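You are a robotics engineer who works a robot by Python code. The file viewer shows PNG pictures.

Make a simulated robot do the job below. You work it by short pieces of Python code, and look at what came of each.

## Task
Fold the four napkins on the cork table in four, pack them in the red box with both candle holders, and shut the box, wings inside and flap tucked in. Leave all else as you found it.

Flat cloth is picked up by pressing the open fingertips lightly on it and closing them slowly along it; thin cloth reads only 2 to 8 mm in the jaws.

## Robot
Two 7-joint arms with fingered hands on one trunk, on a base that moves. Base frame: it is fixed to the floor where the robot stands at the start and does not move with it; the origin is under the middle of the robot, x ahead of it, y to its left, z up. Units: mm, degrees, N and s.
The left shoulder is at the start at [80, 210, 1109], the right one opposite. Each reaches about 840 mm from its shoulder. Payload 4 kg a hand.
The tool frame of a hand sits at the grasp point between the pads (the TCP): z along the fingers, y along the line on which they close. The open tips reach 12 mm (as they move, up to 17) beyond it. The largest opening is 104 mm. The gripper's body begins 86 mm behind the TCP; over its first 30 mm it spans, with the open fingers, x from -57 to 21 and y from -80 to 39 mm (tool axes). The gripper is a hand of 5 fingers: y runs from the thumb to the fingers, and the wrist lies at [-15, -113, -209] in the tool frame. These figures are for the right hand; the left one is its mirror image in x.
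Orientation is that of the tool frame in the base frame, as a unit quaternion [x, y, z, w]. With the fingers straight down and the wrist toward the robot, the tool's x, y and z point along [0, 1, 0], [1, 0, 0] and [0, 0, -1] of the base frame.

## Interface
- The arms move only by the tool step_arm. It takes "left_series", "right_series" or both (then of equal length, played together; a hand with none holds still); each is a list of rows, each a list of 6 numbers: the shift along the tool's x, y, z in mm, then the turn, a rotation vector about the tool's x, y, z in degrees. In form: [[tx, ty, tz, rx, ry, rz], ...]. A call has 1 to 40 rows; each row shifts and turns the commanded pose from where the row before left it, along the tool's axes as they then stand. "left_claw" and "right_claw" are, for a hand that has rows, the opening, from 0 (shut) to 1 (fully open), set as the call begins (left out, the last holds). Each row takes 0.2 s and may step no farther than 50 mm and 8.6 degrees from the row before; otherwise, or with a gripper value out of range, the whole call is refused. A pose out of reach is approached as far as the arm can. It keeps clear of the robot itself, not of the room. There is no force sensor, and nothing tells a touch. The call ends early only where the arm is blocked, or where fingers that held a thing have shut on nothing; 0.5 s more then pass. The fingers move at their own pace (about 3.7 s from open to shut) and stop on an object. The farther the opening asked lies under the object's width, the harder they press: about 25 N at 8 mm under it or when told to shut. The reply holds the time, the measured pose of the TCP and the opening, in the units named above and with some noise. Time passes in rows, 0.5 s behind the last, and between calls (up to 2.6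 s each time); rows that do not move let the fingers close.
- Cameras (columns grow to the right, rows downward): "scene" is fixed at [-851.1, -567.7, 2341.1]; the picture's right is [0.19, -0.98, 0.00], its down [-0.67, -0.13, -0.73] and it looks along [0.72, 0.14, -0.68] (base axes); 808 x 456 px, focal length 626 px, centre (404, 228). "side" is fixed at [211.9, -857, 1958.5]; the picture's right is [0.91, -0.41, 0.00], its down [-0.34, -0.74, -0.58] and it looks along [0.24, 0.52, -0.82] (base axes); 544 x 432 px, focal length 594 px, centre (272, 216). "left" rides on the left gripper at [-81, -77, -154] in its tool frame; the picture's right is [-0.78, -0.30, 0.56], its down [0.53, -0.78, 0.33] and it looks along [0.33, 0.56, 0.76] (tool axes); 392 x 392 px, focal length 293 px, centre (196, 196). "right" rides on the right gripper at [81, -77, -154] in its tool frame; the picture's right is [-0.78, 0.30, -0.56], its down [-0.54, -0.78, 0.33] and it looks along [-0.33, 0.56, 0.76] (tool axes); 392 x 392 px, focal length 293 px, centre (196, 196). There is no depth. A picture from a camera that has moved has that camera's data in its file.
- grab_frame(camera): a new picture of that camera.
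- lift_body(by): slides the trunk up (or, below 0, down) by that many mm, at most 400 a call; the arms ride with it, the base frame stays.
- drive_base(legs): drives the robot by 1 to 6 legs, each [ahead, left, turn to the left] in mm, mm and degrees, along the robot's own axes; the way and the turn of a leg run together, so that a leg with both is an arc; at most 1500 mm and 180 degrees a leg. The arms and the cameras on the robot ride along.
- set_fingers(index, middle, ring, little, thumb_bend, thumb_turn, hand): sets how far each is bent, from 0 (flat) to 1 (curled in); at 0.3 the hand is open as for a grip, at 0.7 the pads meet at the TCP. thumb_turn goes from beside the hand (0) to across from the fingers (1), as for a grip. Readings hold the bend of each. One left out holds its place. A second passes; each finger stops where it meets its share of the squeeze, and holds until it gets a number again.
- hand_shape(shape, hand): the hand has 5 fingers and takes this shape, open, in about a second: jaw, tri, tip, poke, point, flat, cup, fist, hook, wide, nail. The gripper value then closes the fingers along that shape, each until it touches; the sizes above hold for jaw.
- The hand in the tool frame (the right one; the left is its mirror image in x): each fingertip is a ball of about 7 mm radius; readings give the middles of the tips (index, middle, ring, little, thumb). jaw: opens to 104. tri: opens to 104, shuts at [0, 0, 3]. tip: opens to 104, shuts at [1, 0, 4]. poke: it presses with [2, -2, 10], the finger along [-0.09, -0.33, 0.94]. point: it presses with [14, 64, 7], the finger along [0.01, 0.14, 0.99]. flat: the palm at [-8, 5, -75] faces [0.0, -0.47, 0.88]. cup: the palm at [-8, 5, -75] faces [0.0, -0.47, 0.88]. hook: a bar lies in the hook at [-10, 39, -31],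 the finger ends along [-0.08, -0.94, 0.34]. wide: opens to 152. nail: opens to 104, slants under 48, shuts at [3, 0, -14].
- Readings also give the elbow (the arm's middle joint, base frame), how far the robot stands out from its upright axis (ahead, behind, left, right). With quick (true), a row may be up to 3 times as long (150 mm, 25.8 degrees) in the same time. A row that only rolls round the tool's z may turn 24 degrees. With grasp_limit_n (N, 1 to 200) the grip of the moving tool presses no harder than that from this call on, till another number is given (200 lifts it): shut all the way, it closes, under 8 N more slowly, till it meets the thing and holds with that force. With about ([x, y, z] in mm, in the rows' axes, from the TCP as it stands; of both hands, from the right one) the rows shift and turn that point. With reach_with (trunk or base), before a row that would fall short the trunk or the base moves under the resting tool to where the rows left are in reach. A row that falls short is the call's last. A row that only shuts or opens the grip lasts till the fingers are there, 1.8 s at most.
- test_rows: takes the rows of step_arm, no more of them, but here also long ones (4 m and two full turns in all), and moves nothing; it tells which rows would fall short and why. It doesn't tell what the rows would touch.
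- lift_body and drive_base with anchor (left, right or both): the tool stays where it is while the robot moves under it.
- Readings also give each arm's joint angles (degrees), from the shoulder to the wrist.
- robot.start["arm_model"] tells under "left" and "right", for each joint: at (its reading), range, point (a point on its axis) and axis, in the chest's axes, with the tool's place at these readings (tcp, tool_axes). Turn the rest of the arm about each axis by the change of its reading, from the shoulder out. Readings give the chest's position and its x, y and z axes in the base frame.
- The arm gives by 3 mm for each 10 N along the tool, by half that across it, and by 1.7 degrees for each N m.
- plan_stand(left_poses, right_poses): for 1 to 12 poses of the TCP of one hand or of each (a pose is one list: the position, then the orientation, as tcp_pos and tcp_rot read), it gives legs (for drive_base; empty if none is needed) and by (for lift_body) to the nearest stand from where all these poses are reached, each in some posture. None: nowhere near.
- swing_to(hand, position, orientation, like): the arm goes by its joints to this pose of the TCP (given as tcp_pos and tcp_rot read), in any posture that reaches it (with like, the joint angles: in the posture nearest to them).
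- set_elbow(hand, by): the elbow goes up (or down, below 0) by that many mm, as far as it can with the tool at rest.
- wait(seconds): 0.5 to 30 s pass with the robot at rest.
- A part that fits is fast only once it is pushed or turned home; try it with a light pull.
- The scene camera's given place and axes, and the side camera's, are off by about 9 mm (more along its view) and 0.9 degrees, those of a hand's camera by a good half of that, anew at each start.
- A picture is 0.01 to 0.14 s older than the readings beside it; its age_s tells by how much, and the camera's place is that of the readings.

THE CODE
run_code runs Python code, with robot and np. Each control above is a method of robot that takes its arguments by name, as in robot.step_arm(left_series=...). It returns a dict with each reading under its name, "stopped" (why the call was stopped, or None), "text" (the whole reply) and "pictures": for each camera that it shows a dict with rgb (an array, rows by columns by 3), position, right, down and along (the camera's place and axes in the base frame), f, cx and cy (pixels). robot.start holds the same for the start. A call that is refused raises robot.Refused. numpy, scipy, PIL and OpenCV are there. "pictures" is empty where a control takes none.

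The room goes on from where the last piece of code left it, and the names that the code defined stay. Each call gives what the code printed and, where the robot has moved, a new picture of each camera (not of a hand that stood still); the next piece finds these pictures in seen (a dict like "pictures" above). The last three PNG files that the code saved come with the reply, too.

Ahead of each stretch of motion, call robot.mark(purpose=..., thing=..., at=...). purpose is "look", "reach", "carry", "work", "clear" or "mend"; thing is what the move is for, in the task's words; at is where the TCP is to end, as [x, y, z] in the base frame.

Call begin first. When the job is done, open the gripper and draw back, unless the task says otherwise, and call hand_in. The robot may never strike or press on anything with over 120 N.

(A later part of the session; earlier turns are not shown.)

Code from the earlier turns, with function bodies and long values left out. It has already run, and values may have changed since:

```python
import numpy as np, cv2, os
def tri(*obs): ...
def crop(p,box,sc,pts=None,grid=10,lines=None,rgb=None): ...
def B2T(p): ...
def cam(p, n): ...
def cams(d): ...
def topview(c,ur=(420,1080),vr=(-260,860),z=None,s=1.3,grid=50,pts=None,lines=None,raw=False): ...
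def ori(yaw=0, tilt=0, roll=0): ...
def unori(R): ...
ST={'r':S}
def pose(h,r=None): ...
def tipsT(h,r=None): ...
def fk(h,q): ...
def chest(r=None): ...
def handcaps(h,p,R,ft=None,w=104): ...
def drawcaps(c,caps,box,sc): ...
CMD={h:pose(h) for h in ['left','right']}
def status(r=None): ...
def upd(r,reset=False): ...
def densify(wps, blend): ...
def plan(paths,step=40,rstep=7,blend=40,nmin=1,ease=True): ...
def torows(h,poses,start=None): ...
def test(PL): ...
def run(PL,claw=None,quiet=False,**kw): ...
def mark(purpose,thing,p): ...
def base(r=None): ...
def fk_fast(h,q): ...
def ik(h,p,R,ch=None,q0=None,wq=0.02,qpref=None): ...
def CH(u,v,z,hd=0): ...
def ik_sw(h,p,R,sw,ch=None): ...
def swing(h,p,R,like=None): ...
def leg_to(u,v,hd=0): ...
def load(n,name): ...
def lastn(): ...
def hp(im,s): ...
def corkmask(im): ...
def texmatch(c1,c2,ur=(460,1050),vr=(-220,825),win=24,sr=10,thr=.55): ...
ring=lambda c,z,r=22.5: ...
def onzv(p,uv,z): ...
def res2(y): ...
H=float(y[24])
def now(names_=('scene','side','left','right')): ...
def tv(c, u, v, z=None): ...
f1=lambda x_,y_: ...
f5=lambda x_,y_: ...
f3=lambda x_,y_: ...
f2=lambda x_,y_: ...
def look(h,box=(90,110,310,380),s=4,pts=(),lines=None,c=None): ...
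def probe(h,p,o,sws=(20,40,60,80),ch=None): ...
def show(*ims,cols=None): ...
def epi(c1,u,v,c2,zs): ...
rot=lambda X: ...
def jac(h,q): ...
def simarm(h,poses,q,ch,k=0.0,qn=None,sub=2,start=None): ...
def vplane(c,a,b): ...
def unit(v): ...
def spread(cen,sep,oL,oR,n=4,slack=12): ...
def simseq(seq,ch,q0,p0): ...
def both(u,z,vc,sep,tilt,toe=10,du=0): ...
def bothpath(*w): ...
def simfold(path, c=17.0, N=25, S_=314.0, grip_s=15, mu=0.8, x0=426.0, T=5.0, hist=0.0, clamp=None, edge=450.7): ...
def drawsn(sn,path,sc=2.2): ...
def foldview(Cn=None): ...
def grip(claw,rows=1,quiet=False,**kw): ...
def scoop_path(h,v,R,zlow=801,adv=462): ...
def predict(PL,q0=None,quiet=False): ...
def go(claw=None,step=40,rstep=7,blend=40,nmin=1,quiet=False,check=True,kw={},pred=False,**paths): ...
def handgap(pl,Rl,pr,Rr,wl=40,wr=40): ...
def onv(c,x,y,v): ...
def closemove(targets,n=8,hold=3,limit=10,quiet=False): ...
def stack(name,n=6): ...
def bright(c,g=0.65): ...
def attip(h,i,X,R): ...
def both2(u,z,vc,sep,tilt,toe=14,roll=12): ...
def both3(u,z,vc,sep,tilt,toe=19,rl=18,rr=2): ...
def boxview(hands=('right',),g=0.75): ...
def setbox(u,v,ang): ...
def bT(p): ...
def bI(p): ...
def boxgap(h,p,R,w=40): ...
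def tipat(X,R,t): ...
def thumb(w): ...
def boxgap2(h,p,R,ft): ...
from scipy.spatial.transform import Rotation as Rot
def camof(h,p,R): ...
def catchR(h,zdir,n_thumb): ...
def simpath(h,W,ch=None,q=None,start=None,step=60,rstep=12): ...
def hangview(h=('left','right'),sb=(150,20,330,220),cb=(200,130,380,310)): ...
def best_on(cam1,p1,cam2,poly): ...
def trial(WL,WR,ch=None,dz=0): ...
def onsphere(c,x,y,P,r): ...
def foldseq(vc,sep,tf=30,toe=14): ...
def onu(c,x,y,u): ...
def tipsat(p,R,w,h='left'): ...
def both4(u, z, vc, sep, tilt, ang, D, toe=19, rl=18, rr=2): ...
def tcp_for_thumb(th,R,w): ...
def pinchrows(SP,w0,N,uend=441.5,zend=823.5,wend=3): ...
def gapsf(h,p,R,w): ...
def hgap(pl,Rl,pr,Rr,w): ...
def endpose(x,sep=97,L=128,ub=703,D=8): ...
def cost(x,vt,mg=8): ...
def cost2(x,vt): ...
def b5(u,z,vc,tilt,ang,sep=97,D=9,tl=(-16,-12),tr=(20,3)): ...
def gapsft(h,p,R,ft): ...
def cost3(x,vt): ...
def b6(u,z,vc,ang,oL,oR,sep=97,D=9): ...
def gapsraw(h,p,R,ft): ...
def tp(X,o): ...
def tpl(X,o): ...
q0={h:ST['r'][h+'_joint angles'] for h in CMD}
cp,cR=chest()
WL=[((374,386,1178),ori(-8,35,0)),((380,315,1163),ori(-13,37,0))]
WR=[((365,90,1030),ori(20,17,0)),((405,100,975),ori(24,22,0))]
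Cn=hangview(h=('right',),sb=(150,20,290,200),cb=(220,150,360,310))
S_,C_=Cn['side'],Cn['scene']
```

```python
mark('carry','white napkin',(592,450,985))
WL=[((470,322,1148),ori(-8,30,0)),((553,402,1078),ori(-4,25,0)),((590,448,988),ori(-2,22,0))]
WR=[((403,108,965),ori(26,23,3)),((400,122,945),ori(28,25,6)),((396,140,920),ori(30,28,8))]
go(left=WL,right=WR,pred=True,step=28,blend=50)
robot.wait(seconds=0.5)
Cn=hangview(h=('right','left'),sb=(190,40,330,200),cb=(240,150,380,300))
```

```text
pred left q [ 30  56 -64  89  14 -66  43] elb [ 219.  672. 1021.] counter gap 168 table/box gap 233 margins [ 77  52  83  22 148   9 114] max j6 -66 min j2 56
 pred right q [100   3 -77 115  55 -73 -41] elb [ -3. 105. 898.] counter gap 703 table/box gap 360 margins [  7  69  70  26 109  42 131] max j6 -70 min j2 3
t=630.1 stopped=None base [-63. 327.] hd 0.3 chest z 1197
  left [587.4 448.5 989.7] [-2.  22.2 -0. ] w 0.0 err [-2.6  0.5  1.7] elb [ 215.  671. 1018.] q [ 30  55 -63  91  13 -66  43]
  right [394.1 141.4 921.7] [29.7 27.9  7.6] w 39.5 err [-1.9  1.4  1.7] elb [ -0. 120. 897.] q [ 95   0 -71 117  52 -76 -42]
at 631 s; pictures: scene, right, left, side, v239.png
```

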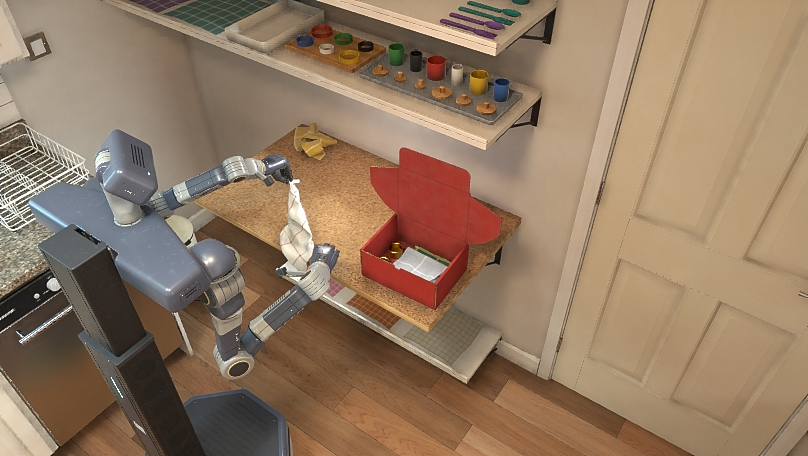

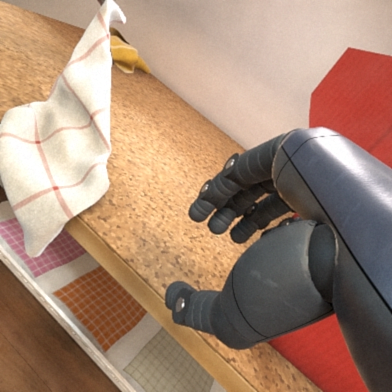

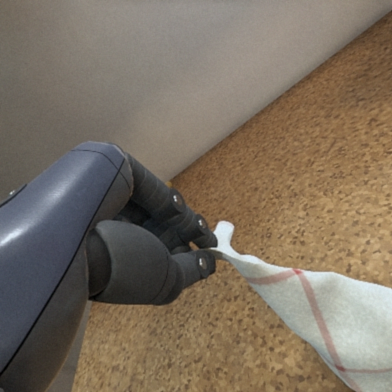

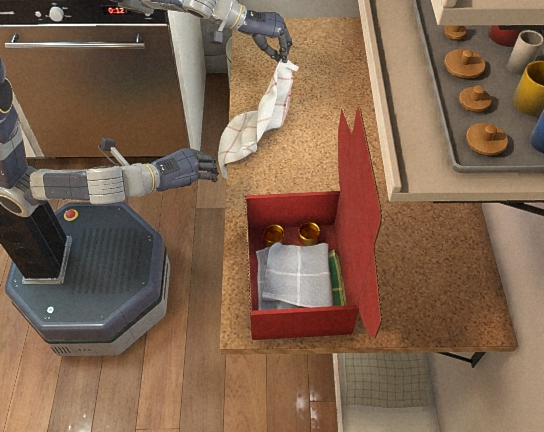

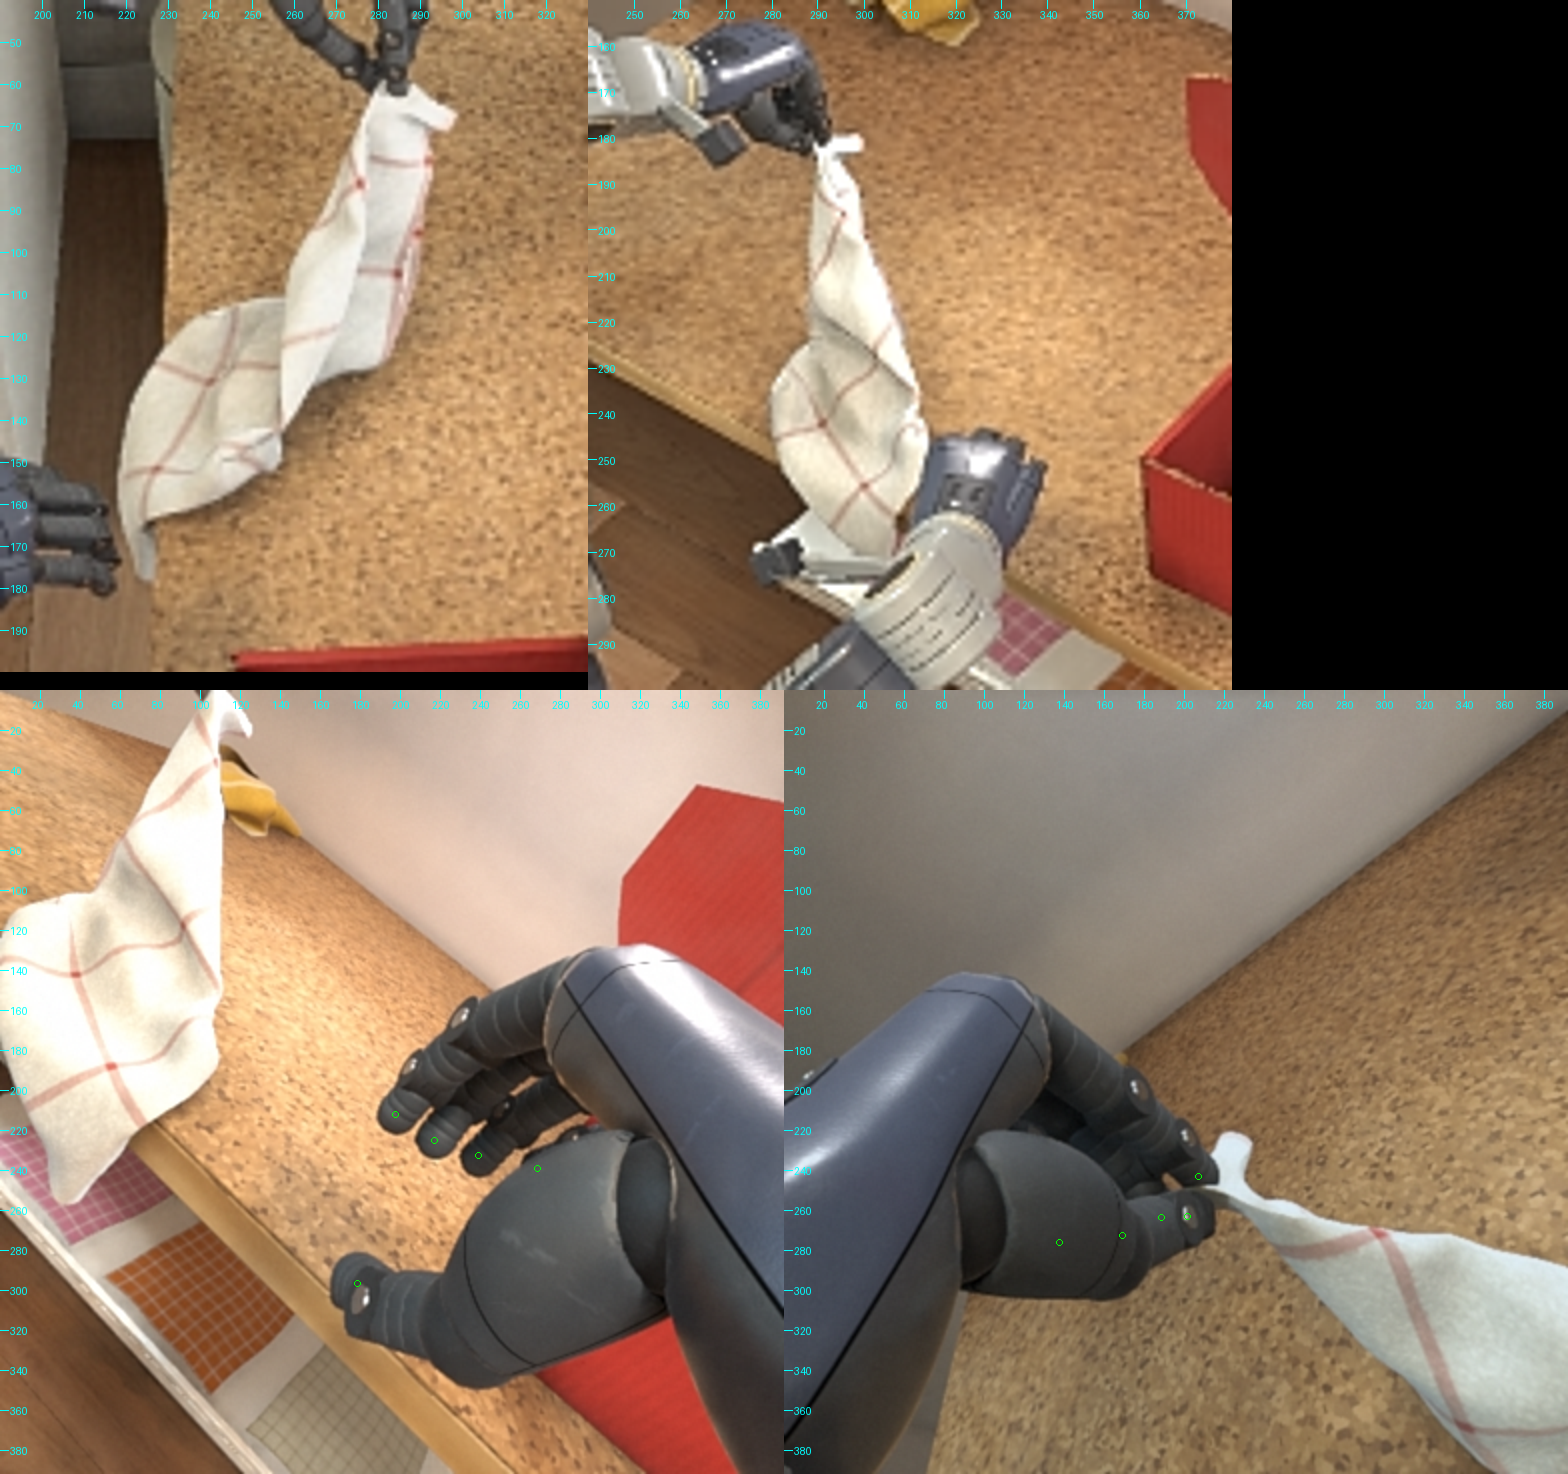

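```python
S_,C_,R_=Cn['side'],Cn['scene'],Cn['right']
print('tip',tri((S_,225,177.5),(R_,35,256)))
print('33',tri((S_,227.5,151.3),(C_,300,255.5),(R_,55.5,188)))
print('32',tri((S_,239,130.5),(C_,291,242),(R_,38,142)))
print('edge R',tri((S_,225.5,163),(R_,71,217)),'edge L',tri((S_,218.5,153),(C_,293.5,265.5),(R_,13,209)))
show(crop(S_,(205,105,275,185),10),crop(bright(R_,1.4),(0,130,130,270),6))
```

```text
tip (array([439.3, 276.8, 738.9]), [0.8, 0.8])
33 (array([450.7, 294.6, 821.9]), [0.8, 0.7, 1.0])
32 (array([478.8, 361.7, 825.2]), [1.1, 1.1, 1.4])
edge R (array([445.8, 262.2, 813.7]), [1.6, 1.6]) edge L (array([424.6, 309.6, 790.4]), [6.1, 4.1, 2.6])
at 631 s; pictures: v240.png
```

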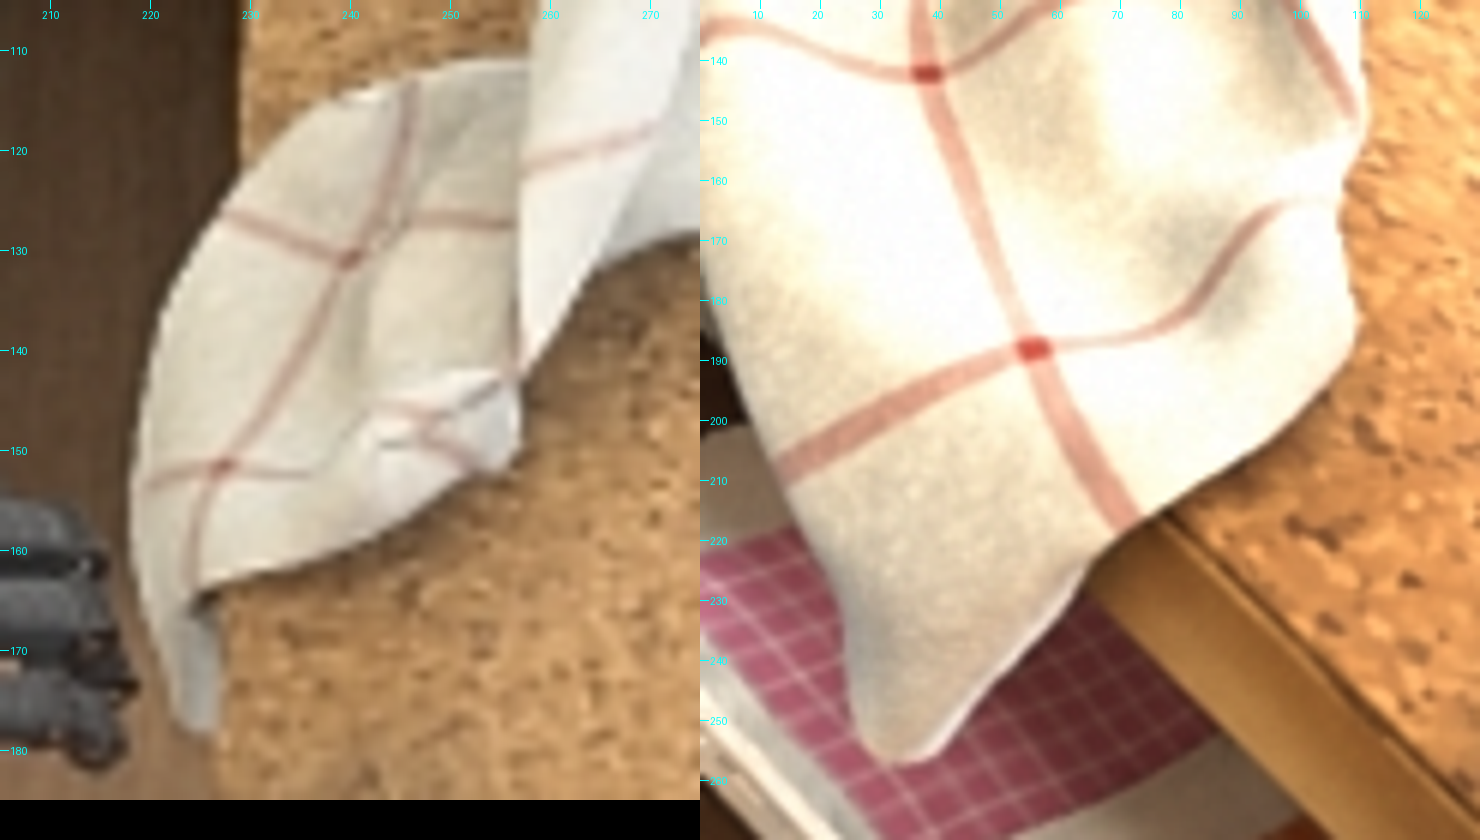

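```python
q0={h:ST['r'][h+'_joint angles'] for h in CMD};p0=dict(CMD)
for vC,yaw,tl in [(300,8,42),(300,15,42),(285,0,40)]:
    print('---',vC,yaw,tl)
    R=ori(yaw,tl,2)
    seq=[('pre',dict(right=[((405,vC-65,868),ori(yaw+5,tl-2,3))])),
         ('under',dict(right=[(tcp_for_thumb((405,vC-8,786),R,56),R),(tcp_for_thumb((444,vC,780),R,56),R)])),
         ('close',dict(right=[(tcp_for_thumb((441.5,vC,823.5),R,3),R)])),
         ('lift',dict(right=[((455,vC-50,930),ori(yaw+10,32,0)),((440,255,1060),ori(25,28,0)),((414,290,1170),ori(25,28,0))]))]
    simseq(seq,chest(),q0,p0)
```

```text
--- 300 8 42
pre      right q [ 77 -48 -46 112  51 -46 -93] elb [ -47  338 1007] minz 904 maxv 338 marg [ 10  18  78  29 113  38  79] j6max -46 j2min -48
under    right q [  84  -45  -60   86   76  -24 -122] elb [-23 330 991] minz 991 maxv 339 marg [23 18 87 38 88 73 50] j6max -24 j2min -48
close    right q [  78  -48  -57   94   69  -24 -115] elb [ -47  335 1003] minz 1003 maxv 335 marg [29 18 90 53 95 91 57] j6max -24 j2min -48
lift     right q [ 107  -66 -131  123  -33  -99  -47] elb [  82  377 1063] minz 1011 maxv 388 marg [  0   0  16  23 109  16  69] j6max -28 j2min -66
--- 300 15 42
pre      right q [ 80 -43 -48 111  50 -56 -90] elb [-32 325 988] minz 902 maxv 325 marg [ 10  23  78  31 114  38  82] j6max -56 j2min -43
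under    right q [  88  -44  -59   87   64  -34 -113] elb [ -8 331 990] minz 990 maxv 335 marg [19 20 88 39 99 63 59] j6max -34 j2min -46
close    right q [  82  -47  -56   95   59  -36 -108] elb [ -29  339 1002] minz 1002 maxv 339 marg [ 25  19  91  52 105  79  64] j6max -36 j2min -47
lift     right q [ 107  -66 -131  123  -33  -99  -47] elb [  82  377 1063] minz 1005 maxv 382 marg [  0   0  16  23 114  16  72] j6max -39 j2min -66
--- 285 0 40
pre      right q [ 75 -50 -47 113  48 -35 -89] elb [ -60  341 1015] minz 902 maxv 341 marg [ 11  16  78  28 116  39  83] j6max -35 j2min -50
under    right q [  68  -25  -73   86   85    8 -106] elb [-49 232 929] minz 929 maxv 338 marg [34 16 74 37 79 85 63] j6max 8 j2min -50
close    right q [  48  -18  -67   94  104   20 -116] elb [-62 179 915] minz 915 maxv 179 marg [59 48 80 53 60 95 56] j6max 20 j2min -18
lift     right q [ -26   52    7  124  164  109 -172] elb [219 215 997] minz 898 maxv 215 marg [61 50 82 16  0  6  0] j6max 109 j2min -16
at 631 s; pictures: none, as the robot has not moved
```

```python
def ikfam(h,p,R,qs,ch=None):
    ch=ch or chest();o=simarm(h,[(np.array(p,float),R)]*6,qs,ch);q=o[-1][0]
    x_,M,J,P=jac(h,q);return q,o[-1][1],np.linalg.norm(ch[1].apply(x_)+ch[0]-p)
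def fkT(h,q,ch=None):
    ch=ch or chest();x_,M,J,P=jac(h,q);return ch[1].apply(x_)+ch[0],ch[1]*Rot.from_matrix(M),[ch[1].apply(a)+ch[0] for a in P]
def family(h,p,R,q,n=30,st=6,ch=None):
    out=[]
    for sg in (1,-1):
        qq=np.array(q,float);prev=None
        for i in range(n):
            qq,e,err=ikfam(h,p,R,qq,ch)
            if err>1: break
            out.append((sg*i,qq.copy(),e))
            J=jac(h,qq)[2];nv=np.linalg.svd(J)[2][-1]
            nv=nv*(np.sign(nv@prev) if prev is not None else sg*np.sign(nv[1]));prev=nv;qq=qq+nv*st
    return sorted(out,key=lambda a:a[0])
vC,yaw,tl=300,8,42;R=ori(yaw,tl,2);Ppre=np.array([405,vC-65,868.]);Rpre=ori(yaw+5,tl-2,3)
qa,_,err=ikfam('right',Ppre,Rpre,[100,20,-130,102,-50,-22,65]);print(err)
for i,q,e in family('right',Ppre,Rpre,qa,n=22,st=8)[::2]: print(i,q.round(0).astype(int),e.round(0))
```

```text
1.6077746776921858e-13
-21 [ 107   27 -143  112  -46  -28   69] [-37. -26. 939.]
-19 [ 107   27 -143  112  -46  -28   69] [-37. -26. 939.]
-17 [ 107   27 -143  112  -46  -28   69] [-37. -26. 939.]
-15 [ 107   27 -143  112  -46  -28   69] [-37. -26. 939.]
-13 [ 107   27 -143  112  -46  -28   69] [-37. -26. 939.]
-11 [ 107   27 -143  112  -46  -28   69] [-37. -26. 939.]
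-9 [ 107   27 -143  112  -46  -28   69] [-37. -26. 939.]
-7 [ 107   27 -143  112  -46  -28   69] [-37. -26. 939.]
-5 [ 107   27 -143  112  -46  -28   69] [-37. -26. 939.]
-3 [ 107   27 -143  112  -46  -28   69] [-37. -26. 939.]
-1 [ 107   27 -143  112  -46  -28   69] [-37. -26. 939.]
0 [ 104   28 -141  112  -47  -29   71] [-32. -32. 941.]
2 [  94   33 -137  112  -50  -34   80] [ -7. -58. 954.]
4 [  84   38 -134  112  -51  -40   88] [ 25. -82. 972.]
6 [  75   45 -134  112  -51  -47   96] [  64. -102.  996.]
8 [  66   52 -134  112  -49  -55  104] [ 108. -113. 1025.]
10 [  57   59 -136  112  -47  -62  112] [ 153. -114. 1057.]
12 [  48   66 -139  112  -43  -70  120] [ 196. -102. 1090.]
14 [  40   72 -143  112  -38  -76  128] [ 234.  -80. 1123.]
16 [  33   77 -147  112  -34  -81  135] [ 263.  -53. 1149.]
18 [  32   77 -147  112  -34  -82  135] [ 264.  -52. 1149.]
20 [  32   77 -147  112  -34  -82  135] [ 264.  -52. 1149.]
at 631 s; pictures: none, as the robot has not moved
```

```python
qa,_,err=ikfam('right',Ppre,Rpre,[30,-18,-35,112,30,-30,-40]);print(err)
fam=family('right',Ppre,Rpre,qa,n=12,st=8)
for i,q,e in fam[::2]: print(i,q.round(0).astype(int),e.round(0))
for k in (len(fam)//2-4,len(fam)//2,len(fam)//2+4):
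    qq=fam[k][1];print('==',qq.round(0))
    seq=[('under',dict(right=[(tcp_for_thumb((405,vC-8,786),R,56),R),(tcp_for_thumb((444,vC,780),R,56),R)])),
         ('close',dict(right=[(tcp_for_thumb((441.5,vC,823.5),R,3),R)])),
         ('lift',dict(right=[((455,vC-30,930),ori(yaw+10,32,0)),((440,265,1060),ori(25,28,0)),((414,290,1170),ori(25,28,0))]))]
    simseq(seq,chest(),dict(right=qq),dict(right=(Ppre,Rpre)))
```

```text
3.26540580689313e-13
-11 [ 80 -50 -46 112  51 -48 -95] [ -37.  349. 1016.]
-9 [ 71 -43 -46 112  51 -41 -87] [-65. 315. 989.]
-7 [ 62 -37 -45 112  50 -34 -78] [-85. 278. 967.]
-5 [ 52 -32 -42 112  47 -29 -69] [-97. 243. 951.]
-3 [ 43 -28 -38 112  42 -24 -59] [-103.  211.  940.]
-1 [ 34 -25 -34 112  37 -21 -49] [-106.  185.  933.]
0 [ 30 -24 -31 112  33 -20 -44] [-106.  174.  930.]
2 [ 21 -22 -26 112  26 -18 -34] [-105.  154.  927.]
4 [ 13 -21 -21 112  19 -17 -24] [-104.  136.  924.]
6 [  5 -20 -15 112  11 -16 -14] [-102.  120.  922.]
8 [ -3 -19  -9 112   4 -16  -4] [-99. 106. 921.]
10 [-11 -19  -4 112  -4 -16   6] [-96.  91. 921.]
== [ 43. -28. -38. 112.  42. -24. -59.]
under    right q [ 66 -23 -72  86  40   0 -60] elb [-48 220 924] minz 924 maxv 220 marg [ 41  38  75  38 122  95 112] j6max -0 j2min -28
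close    right q [ 61 -29 -63  94  37  -5 -62] elb [-73 240 940] minz 940 maxv 240 marg [ 46  37  84  53 127 110 110] j6max -5 j2min -29
lift     right q [ 107  -66 -131  123  -33  -99  -47] elb [  82  377 1063] minz 951 maxv 381 marg [  0   0  16  23 130  16 108] j6max -14 j2min -66
== [ 30. -24. -31. 112.  33. -20. -44.]
under    right q [ 66 -23 -72  86  21   0 -40] elb [-48 219 923] minz 923 maxv 219 marg [ 41  41  75  38 134  99 129] j6max -0 j2min -25
close    right q [ 59 -27 -63  94  19  -4 -42] elb [-72 231 935] minz 935 maxv 231 marg [ 48  39  84  53 145 111 130] j6max -4 j2min -27
lift     right q [ 107  -66 -131  123  -33  -99  -47] elb [  82  377 1063] minz 938 maxv 379 marg [  0   0  16  23 131  16 119] j6max -11 j2min -66
== [ 13. -21. -21. 112.  19. -17. -24.]
under    right q [ 66 -23 -72  86  -5   0 -15] elb [-48 218 923] minz 923 maxv 218 marg [ 41  41  75  38 151 101 152] j6max -0 j2min -25
close    right q [ 57 -26 -64  94  -6  -4 -16] elb [-72 222 931] minz 931 maxv 222 marg [ 50  40  83  53 158 111 156] j6max -4 j2min -26
lift     right q [ 107  -66 -131  123  -33  -99  -47] elb [  82  377 1063] minz 901 maxv 379 marg [  0   0  16  23 131  16 121] j6max -11 j2min -66
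at 631 s; pictures: none, as the robot has not moved
```

```python
for vC,yaw,tl in [(290,24,42),(290,30,42)]:
    R=ori(yaw,tl,2);Ppre=np.array([400,vC-65,868.]);Rpre=ori(yaw+3,tl-2,3)
    rest=[('under',dict(right=[(tcp_for_thumb((405,vC-15,786),R,56),R),(tcp_for_thumb((444,vC,780),R,56),R)])),
         ('close',dict(right=[(tcp_for_thumb((441.5,vC,823.5),R,3),R)])),
         ('lift',dict(right=[((470,vC-40,920),ori(yaw+5,32,0)),((460,250,1050),ori(30,26,0)),((414,290,1170),ori(30,26,0))]))]
    print('#### direct',vC,yaw)
    simseq([('pre',dict(right=[(Ppre,Rpre)]))]+rest,chest(),q0,p0)
    for like in ([10,-18,-10,112,30,-30,-40],[100,20,-110,102,0,-40,20]):
        qa,e,err=ikfam('right',Ppre,Rpre,like);print('==',qa.round(0),e.round(0),round(err,1))
        simseq(rest,chest(),dict(right=qa),dict(right=(Ppre,Rpre)))
```

```text
#### direct 290 24
pre      right q [ 84 -37 -49 110  51 -66 -87] elb [-15 304 966] minz 901 maxv 304 marg [ 11  29  78  31 113  37  85] j6max -66 j2min -37
under    right q [  92  -40  -62   87   57  -46 -105] elb [  9 315 973] minz 970 maxv 320 marg [ 15  25  85  39 106  52  67] j6max -46 j2min -41
close    right q [  87  -42  -57   96   54  -49 -100] elb [-10 322 981] minz 981 maxv 322 marg [ 20  24  90  51 110  66  72] j6max -49 j2min -42
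lift     right q [ 107  -66 -130  122  -31 -105  -53] elb [  82  377 1064] minz 977 maxv 382 marg [  0   0  17  25 117  10  78] j6max -51 j2min -66
== [ -1. -17.   3. 110.  61. -33. -59.] [-87. 114. 916.] 0.0
under    right q [ -5  -4 -11  87  60  -9 -59] elb [-19 108 900] minz 900 maxv 112 marg [101  50 136  39 100  86 107] j6max -9 j2min -16
close    right q [ -4  -8 -11  96  45 -13 -46] elb [-42 107 904] minz 904 maxv 107 marg [103  58 136  51 119 102 126] j6max -13 j2min -8
lift     right q [  -4   56  -12  120   22 -109    8] elb [ 255  130 1012] minz 897 maxv 130 marg [102  59 135  27 126   6 133] j6max -19 j2min -7
== [ 105.   34. -132.  110.    4.   -9.   25.] [-41. -56. 958.] 0.0
under    right q [  90    9 -117   87  -15   -4   26] elb [  1  57 904] minz 904 maxv 57 marg [  0  75   0  39 145 106 142] j6max -4 j2min 9
close    right q [ 104   13 -132   96  -15   -9   28] elb [-15  40 909] minz 909 maxv 40 marg [  3  79  15  51 149 106 144] j6max -9 j2min 13
lift     right q [ 35  80 -54 120  53 -81  42] elb [ 250  -67 1137] minz 914 maxv 19 marg [ 16  44  27  27 111  34 130] j6max -14 j2min 17
#### direct 290 30
pre      right q [ 87 -31 -52 108  53 -72 -85] elb [ -6 280 947] minz 900 maxv 280 marg [ 11  35  77  32 111  37  87] j6max -72 j2min -31
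under    right q [  95  -35  -66   86   56  -52 -101] elb [ 15 296 957] minz 952 maxv 302 marg [ 12  29  81  41 107  46  71] j6max -52 j2min -37
close    right q [ 89 -36 -61  95  53 -55 -96] elb [ -3 301 962] minz 962 maxv 301 marg [ 18  30  86  52 111  60  76] j6max -55 j2min -36
lift     right q [ 107  -66 -130  122  -31 -105  -53] elb [  82  377 1064] minz 949 maxv 382 marg [  0   0  17  25 116  10  82] j6max -57 j2min -66
== [ -7. -14.  12. 108.  67. -41. -64.] [-72. 108. 911.] 0.0
under    right q [-13  -2   0  86  74 -18 -75] elb [-13 108 899] minz 899 maxv 108 marg [ 94  52 137  41  90  78  97] j6max -18 j2min -14
close    right q [-12  -7   1  95  64 -21 -64] elb [-34 104 902] minz 902 maxv 104 marg [ 95  59 146  52 100  94 108] j6max -21 j2min -7
lift     right q [ -14   55   -1  120   15 -111    0] elb [ 245  171 1008] minz 897 maxv 171 marg [ 93  61 142  27 109   4 117] j6max -26 j2min -5
== [  95.   42. -127.  108.   17.   -4.   19.] [-14. -92. 983.] 0.0
under    right q [  75   18 -107   86    8   -2   11] elb [ 26  16 914] minz 914 maxv 16 marg [ 11  84  19  41 149 110 154] j6max -2 j2min 18
close    right q [  87   20 -118   95    9   -6   11] elb [  7   3 919] minz 919 maxv 3 marg [ 20  86  29  52 155 109 161] j6max -6 j2min 20
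lift     right q [ 37  83 -56 120  54 -78  44] elb [ 246  -76 1151] minz 927 maxv -14 marg [ 26  41  34  27 110  37 128] j6max -11 j2min 24
at 631 s; pictures: none, as the robot has not moved
```

```python
Ppre=np.array([398,228,870.]);Rpre=ori(27,40,3)
qa,e,err=ikfam('right',Ppre,Rpre,[22,-18,-15,110,61,-33,-65]);print(qa.round(0),e.round(0),err)
qs=np.array(ST['r']['right_joint angles'])
for t in np.linspace(0,1,7):
    p,R,P=fkT('right',qs+(qa-qs)*t);print(p.round(0),unori(R).round(0),P[3].round(0))
R=ori(24,42,2);vC=290
simseq([('under',dict(right=[(tcp_for_thumb((405,vC-15,786),R,56),R),(tcp_for_thumb((444,vC,780),R,56),R)])),
         ('close',dict(right=[(tcp_for_thumb((441.5,vC,823.5),R,3),R)])),
         ('lift',dict(right=[((470,vC-40,920),ori(29,32,0)),((460,250,1050),ori(30,26,0)),((414,290,1170),ori(30,26,0))]))],chest(),dict(right=qa),dict(right=(Ppre,Rpre)));
```

```text
[ 21. -18. -15. 111.  60. -39. -64.] [-86. 150. 918.] 1.2710574864626038e-13
[393. 143. 923.] [30. 28.  7.] [  0. 122. 898.]
[409. 167. 933.] [31. 34.  7.] [ -2. 137. 899.]
[418. 189. 935.] [31. 38.  6.] [-10. 150. 901.]
[421. 207. 929.] [31. 41.  6.] [-25. 159. 903.]
[418. 220. 915.] [30. 42.  6.] [-43. 163. 907.]
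[410. 228. 895.] [28. 41.  5.] [-64. 160. 912.]
[398. 228. 870.] [27. 40.  3.] [-86. 150. 918.]
under    right q [ 17  -4 -31  87  62 -11 -64] elb [-22 117 900] minz 900 maxv 148 marg [ 87  48 116  39  97  81  99] j6max -11 j2min -18
close    right q [ 19  -9 -30  96  52 -15 -56] elb [-47 127 905] minz 905 maxv 127 marg [ 88  57 117  51 112 100 116] j6max -15 j2min -9
lift     right q [  11   60  -27  120   34 -102   20] elb [ 264   61 1033] minz 897 maxv 128 marg [ 80  58 112  27 122  13 126] j6max -21 j2min -8
at 631 s; pictures: none, as the robot has not moved
```

```python
mark('reach','white napkin',Ppre)
swing('right',Ppre,Rpre,like=qa)
mark('carry','white napkin',(632,520,962))
go(left=[((632,520,962),ori(-2,22,0))],right=[(Ppre,Rpre)],claw={'right':0.52},step=16)
robot.wait(seconds=0.5)
Cn=hangview(h=('right',),sb=(190,60,310,200),cb=(250,180,370,300))
```

```text
t=633.5 stopped=None base [-63. 327.] hd 0.3 chest z 1197
  left [587.6 448.6 989.5] [-2.  22.2 -0. ] w 0.0 err [-2.4  0.6  1.5] elb [ 216.  672. 1018.] q [ 30  55 -63  91  13 -66  43]
  right [397.9 228.9 870.1] [27.  40.1  2.9] w 39.5 err [0. 0. 0.] elb [-88. 149. 918.] q [ 21 -18 -15 111  59 -38 -64]
t=636.2 stopped=None base [-63. 327.] hd 0.3 chest z 1197
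  left [629.7 520.1 964.3] [-2.  22.2 -0. ] w 0.0 err [-2.3  0.1  2.3] elb [ 202.  693. 1021.] q [ 36  56 -63  80  21 -53  33]
  right [398.3 227.4 870.1] [26.9 40.1  3.1] w 53.5 err [ 0.3 -0.6  0.1] elb [-87. 148. 918.] q [ 21 -18 -14 111  60 -38 -64]
at 637 s; pictures: scene, right, left, side, v241.png
```

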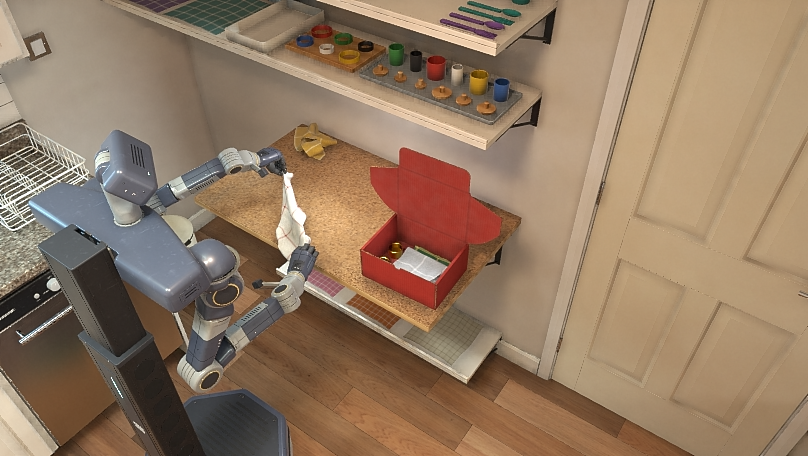

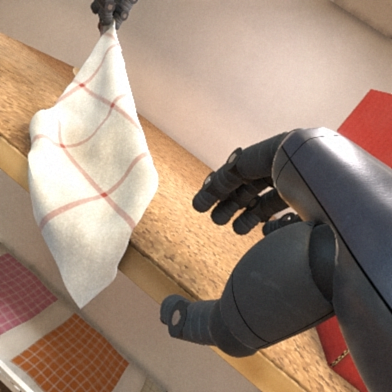

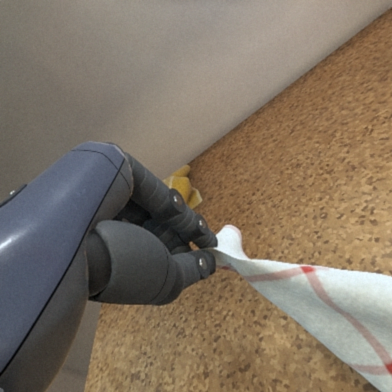

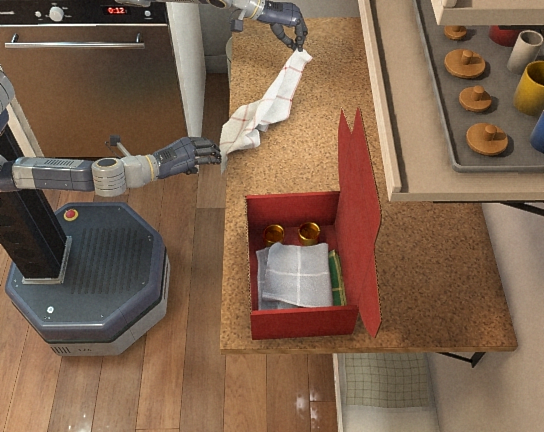

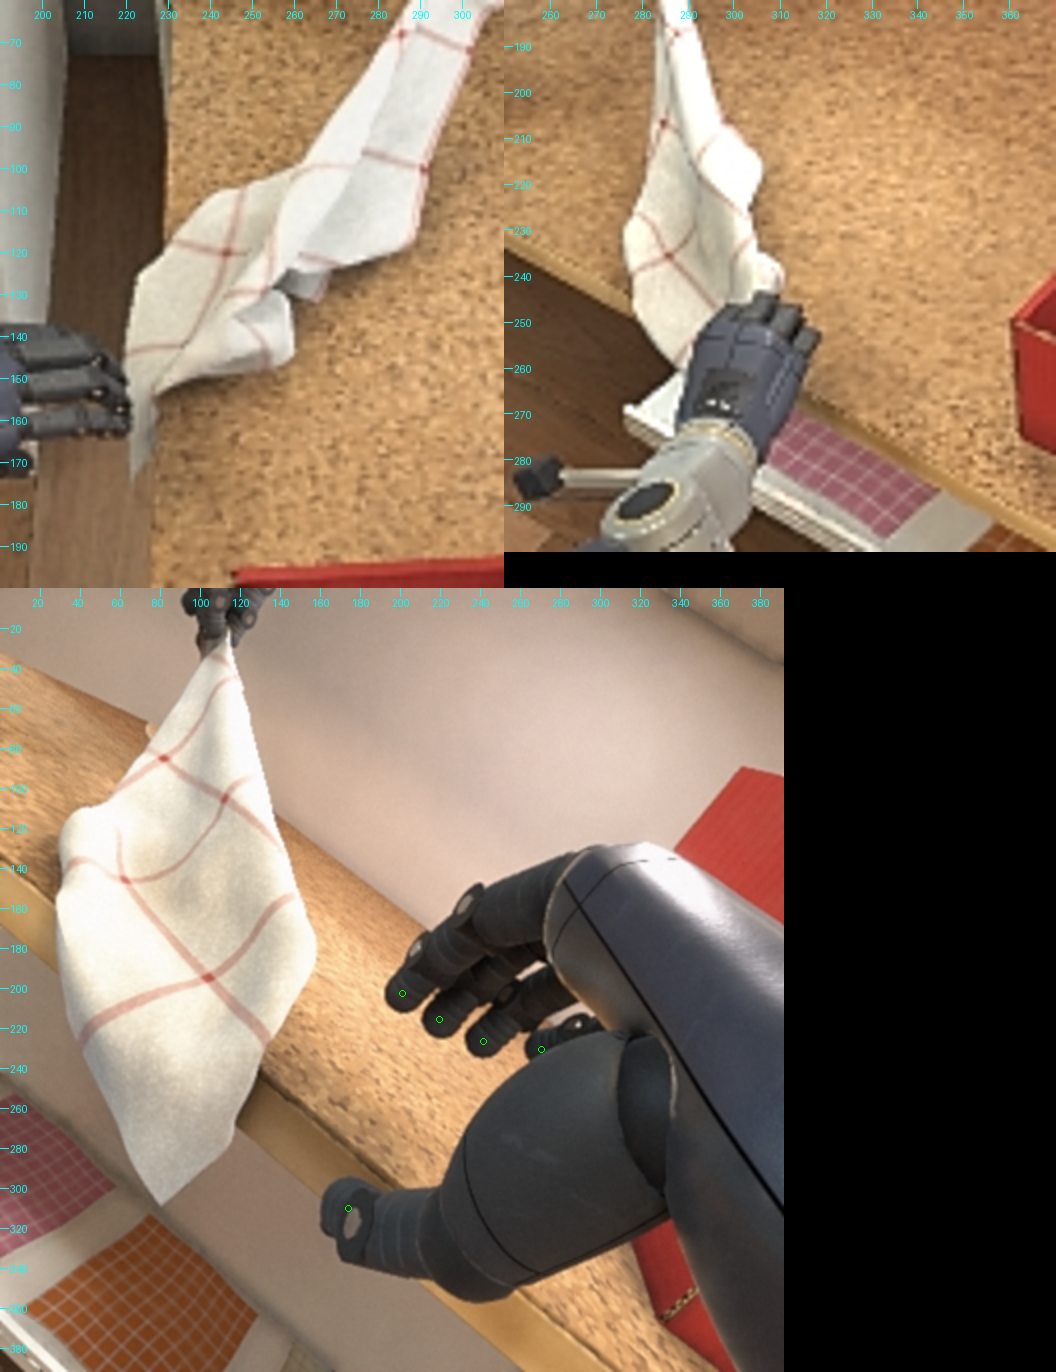

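```python
S_,C_,R_=Cn['side'],Cn['scene'],Cn['right']
print('tip',tri((S_,222,174.5),(R_,80,308)))
print('33',tri((S_,232,142.3),(R_,104,195)))
print('32',tri((S_,244,120),(C_,286,235.5),(R_,62.5,146)))
print('edge R',tri((S_,228,153),(R_,134,226)),'edge L',tri((S_,220,144.5),(R_,41,223)),'kink',tri((S_,226.5,165),(R_,116,275)))
show(crop(S_,(205,105,275,185),10),crop(bright(R_,1.4),(10,150,180,320),5))
```

```text
tip (array([432.3, 274.6, 753.4]), [1.3, 1.3])
33 (array([461.6, 320.2, 829.3]), [0.8, 0.8])
32 (array([491.3, 396.7, 828.1]), [0.6, 1.1, 0.7])
edge R (array([452.7, 281.4, 830.5]), [0.9, 0.9]) edge L (array([427.9, 340.3, 794. ]), [2.4, 2.4]) kink (array([445.8, 270.8, 791.8]), [4.2, 4.2])
at 637 s; pictures: v242.png
```

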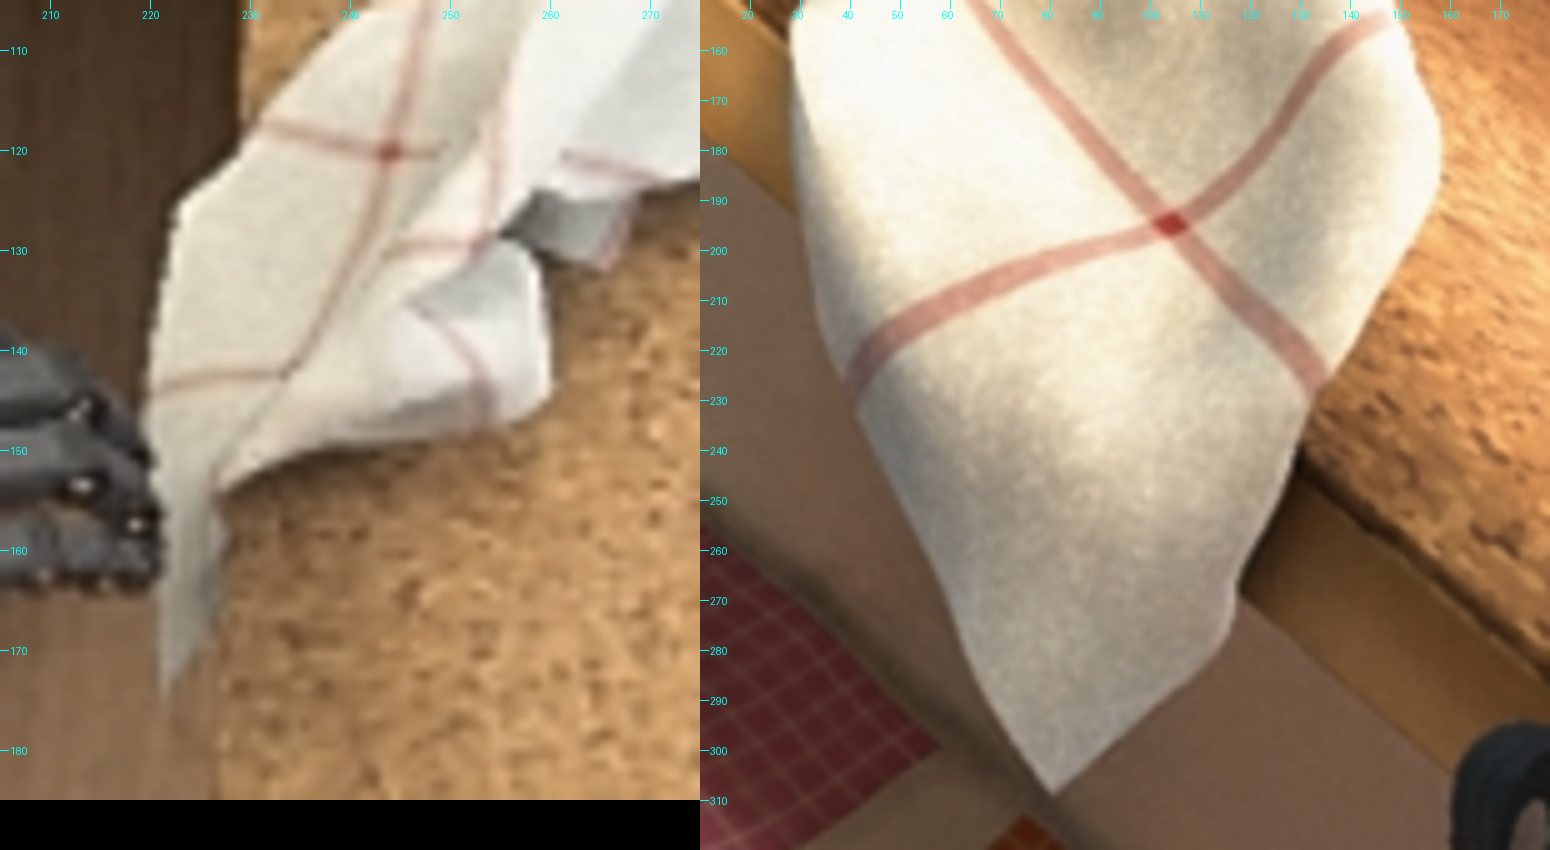

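```python
mark('carry','white napkin',(702,533,946))
go(left=[((702,533,946),ori(-2,22,0))],step=15)
robot.wait(seconds=0.5)
Cn={k:stack(k,4) for k in ('side','scene','right')}
S_,C_,R_=Cn['side'],Cn['scene'],Cn['right']
show(crop(S_,(205,85,295,185),8),crop(bright(R_,1.4),(10,100,210,320),4))
```

```text
t=638.4 stopped=None base [-63. 327.] hd 0.3 chest z 1197
  left [700.  533.8 947.9] [-2.  22.2 -0. ] w 0.0 err [-2.   0.8  1.9] elb [ 241.  670. 1048.] q [ 27  62 -59  58  27 -42  27]
  right [398.4 227.5 870.1] [26.9 40.1  3.1] w 53.5 err [ 0.4 -0.5  0.1] elb [-88. 149. 918.] q [ 21 -18 -14 111  60 -38 -64]
at 639 s; pictures: scene, left, side, v243.png
```

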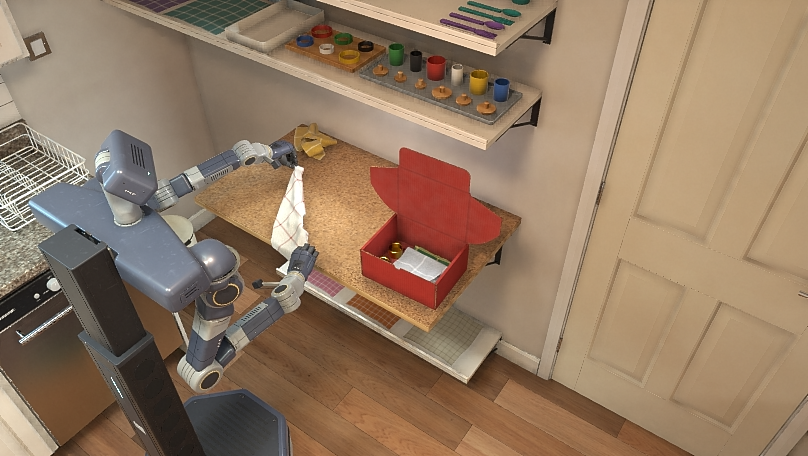

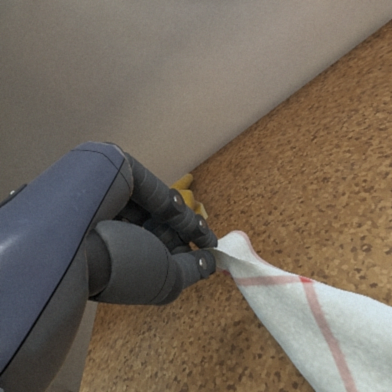

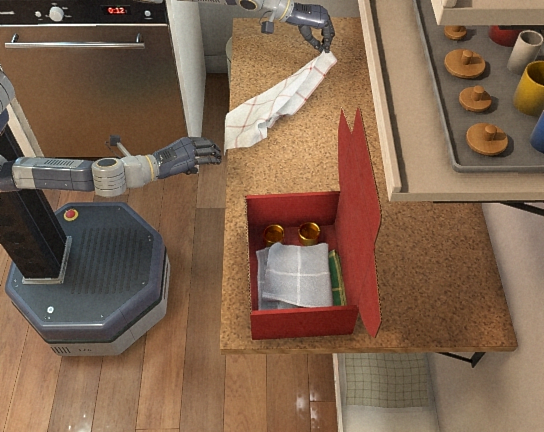

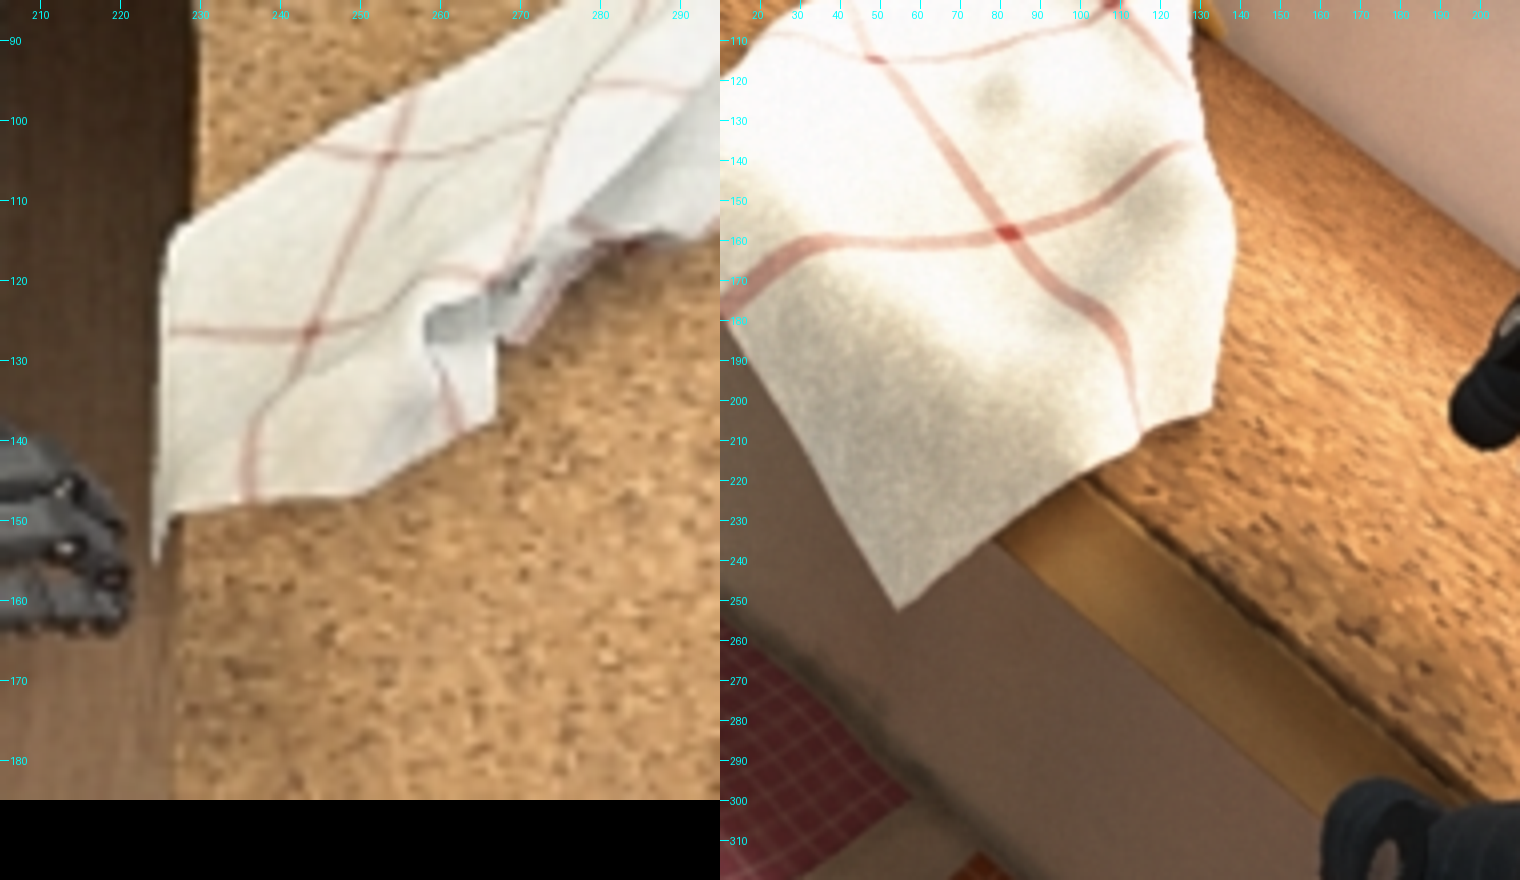

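```python
print('tip',tri((S_,224.4,155.5),(R_,54.5,252.5)))
print('33',tri((S_,244,126.3),(R_,82.5,158)))
print('edge R',tri((S_,236.3,147.8),(R_,115,209)),'edge L',onu(R_,11,179,441),'cross',tri((S_,226.5,149.3),(R_,99,218)))
show(topview(S_,(400,620),(260,480),z=H+2,s=4,grid=20))
```

```text
tip (array([438.4, 322. , 772.4]), [1.9, 1.9])
33 (array([491.3, 372.3, 831.1]), [0.2, 0.2])
edge R (array([472.3, 308.9, 820.4]), [0.4, 0.4]) edge L [441.  390.8 795.5] cross (array([447.4, 307.3, 817.2]), [0.7, 0.7])
at 639 s; pictures: v244.png
```

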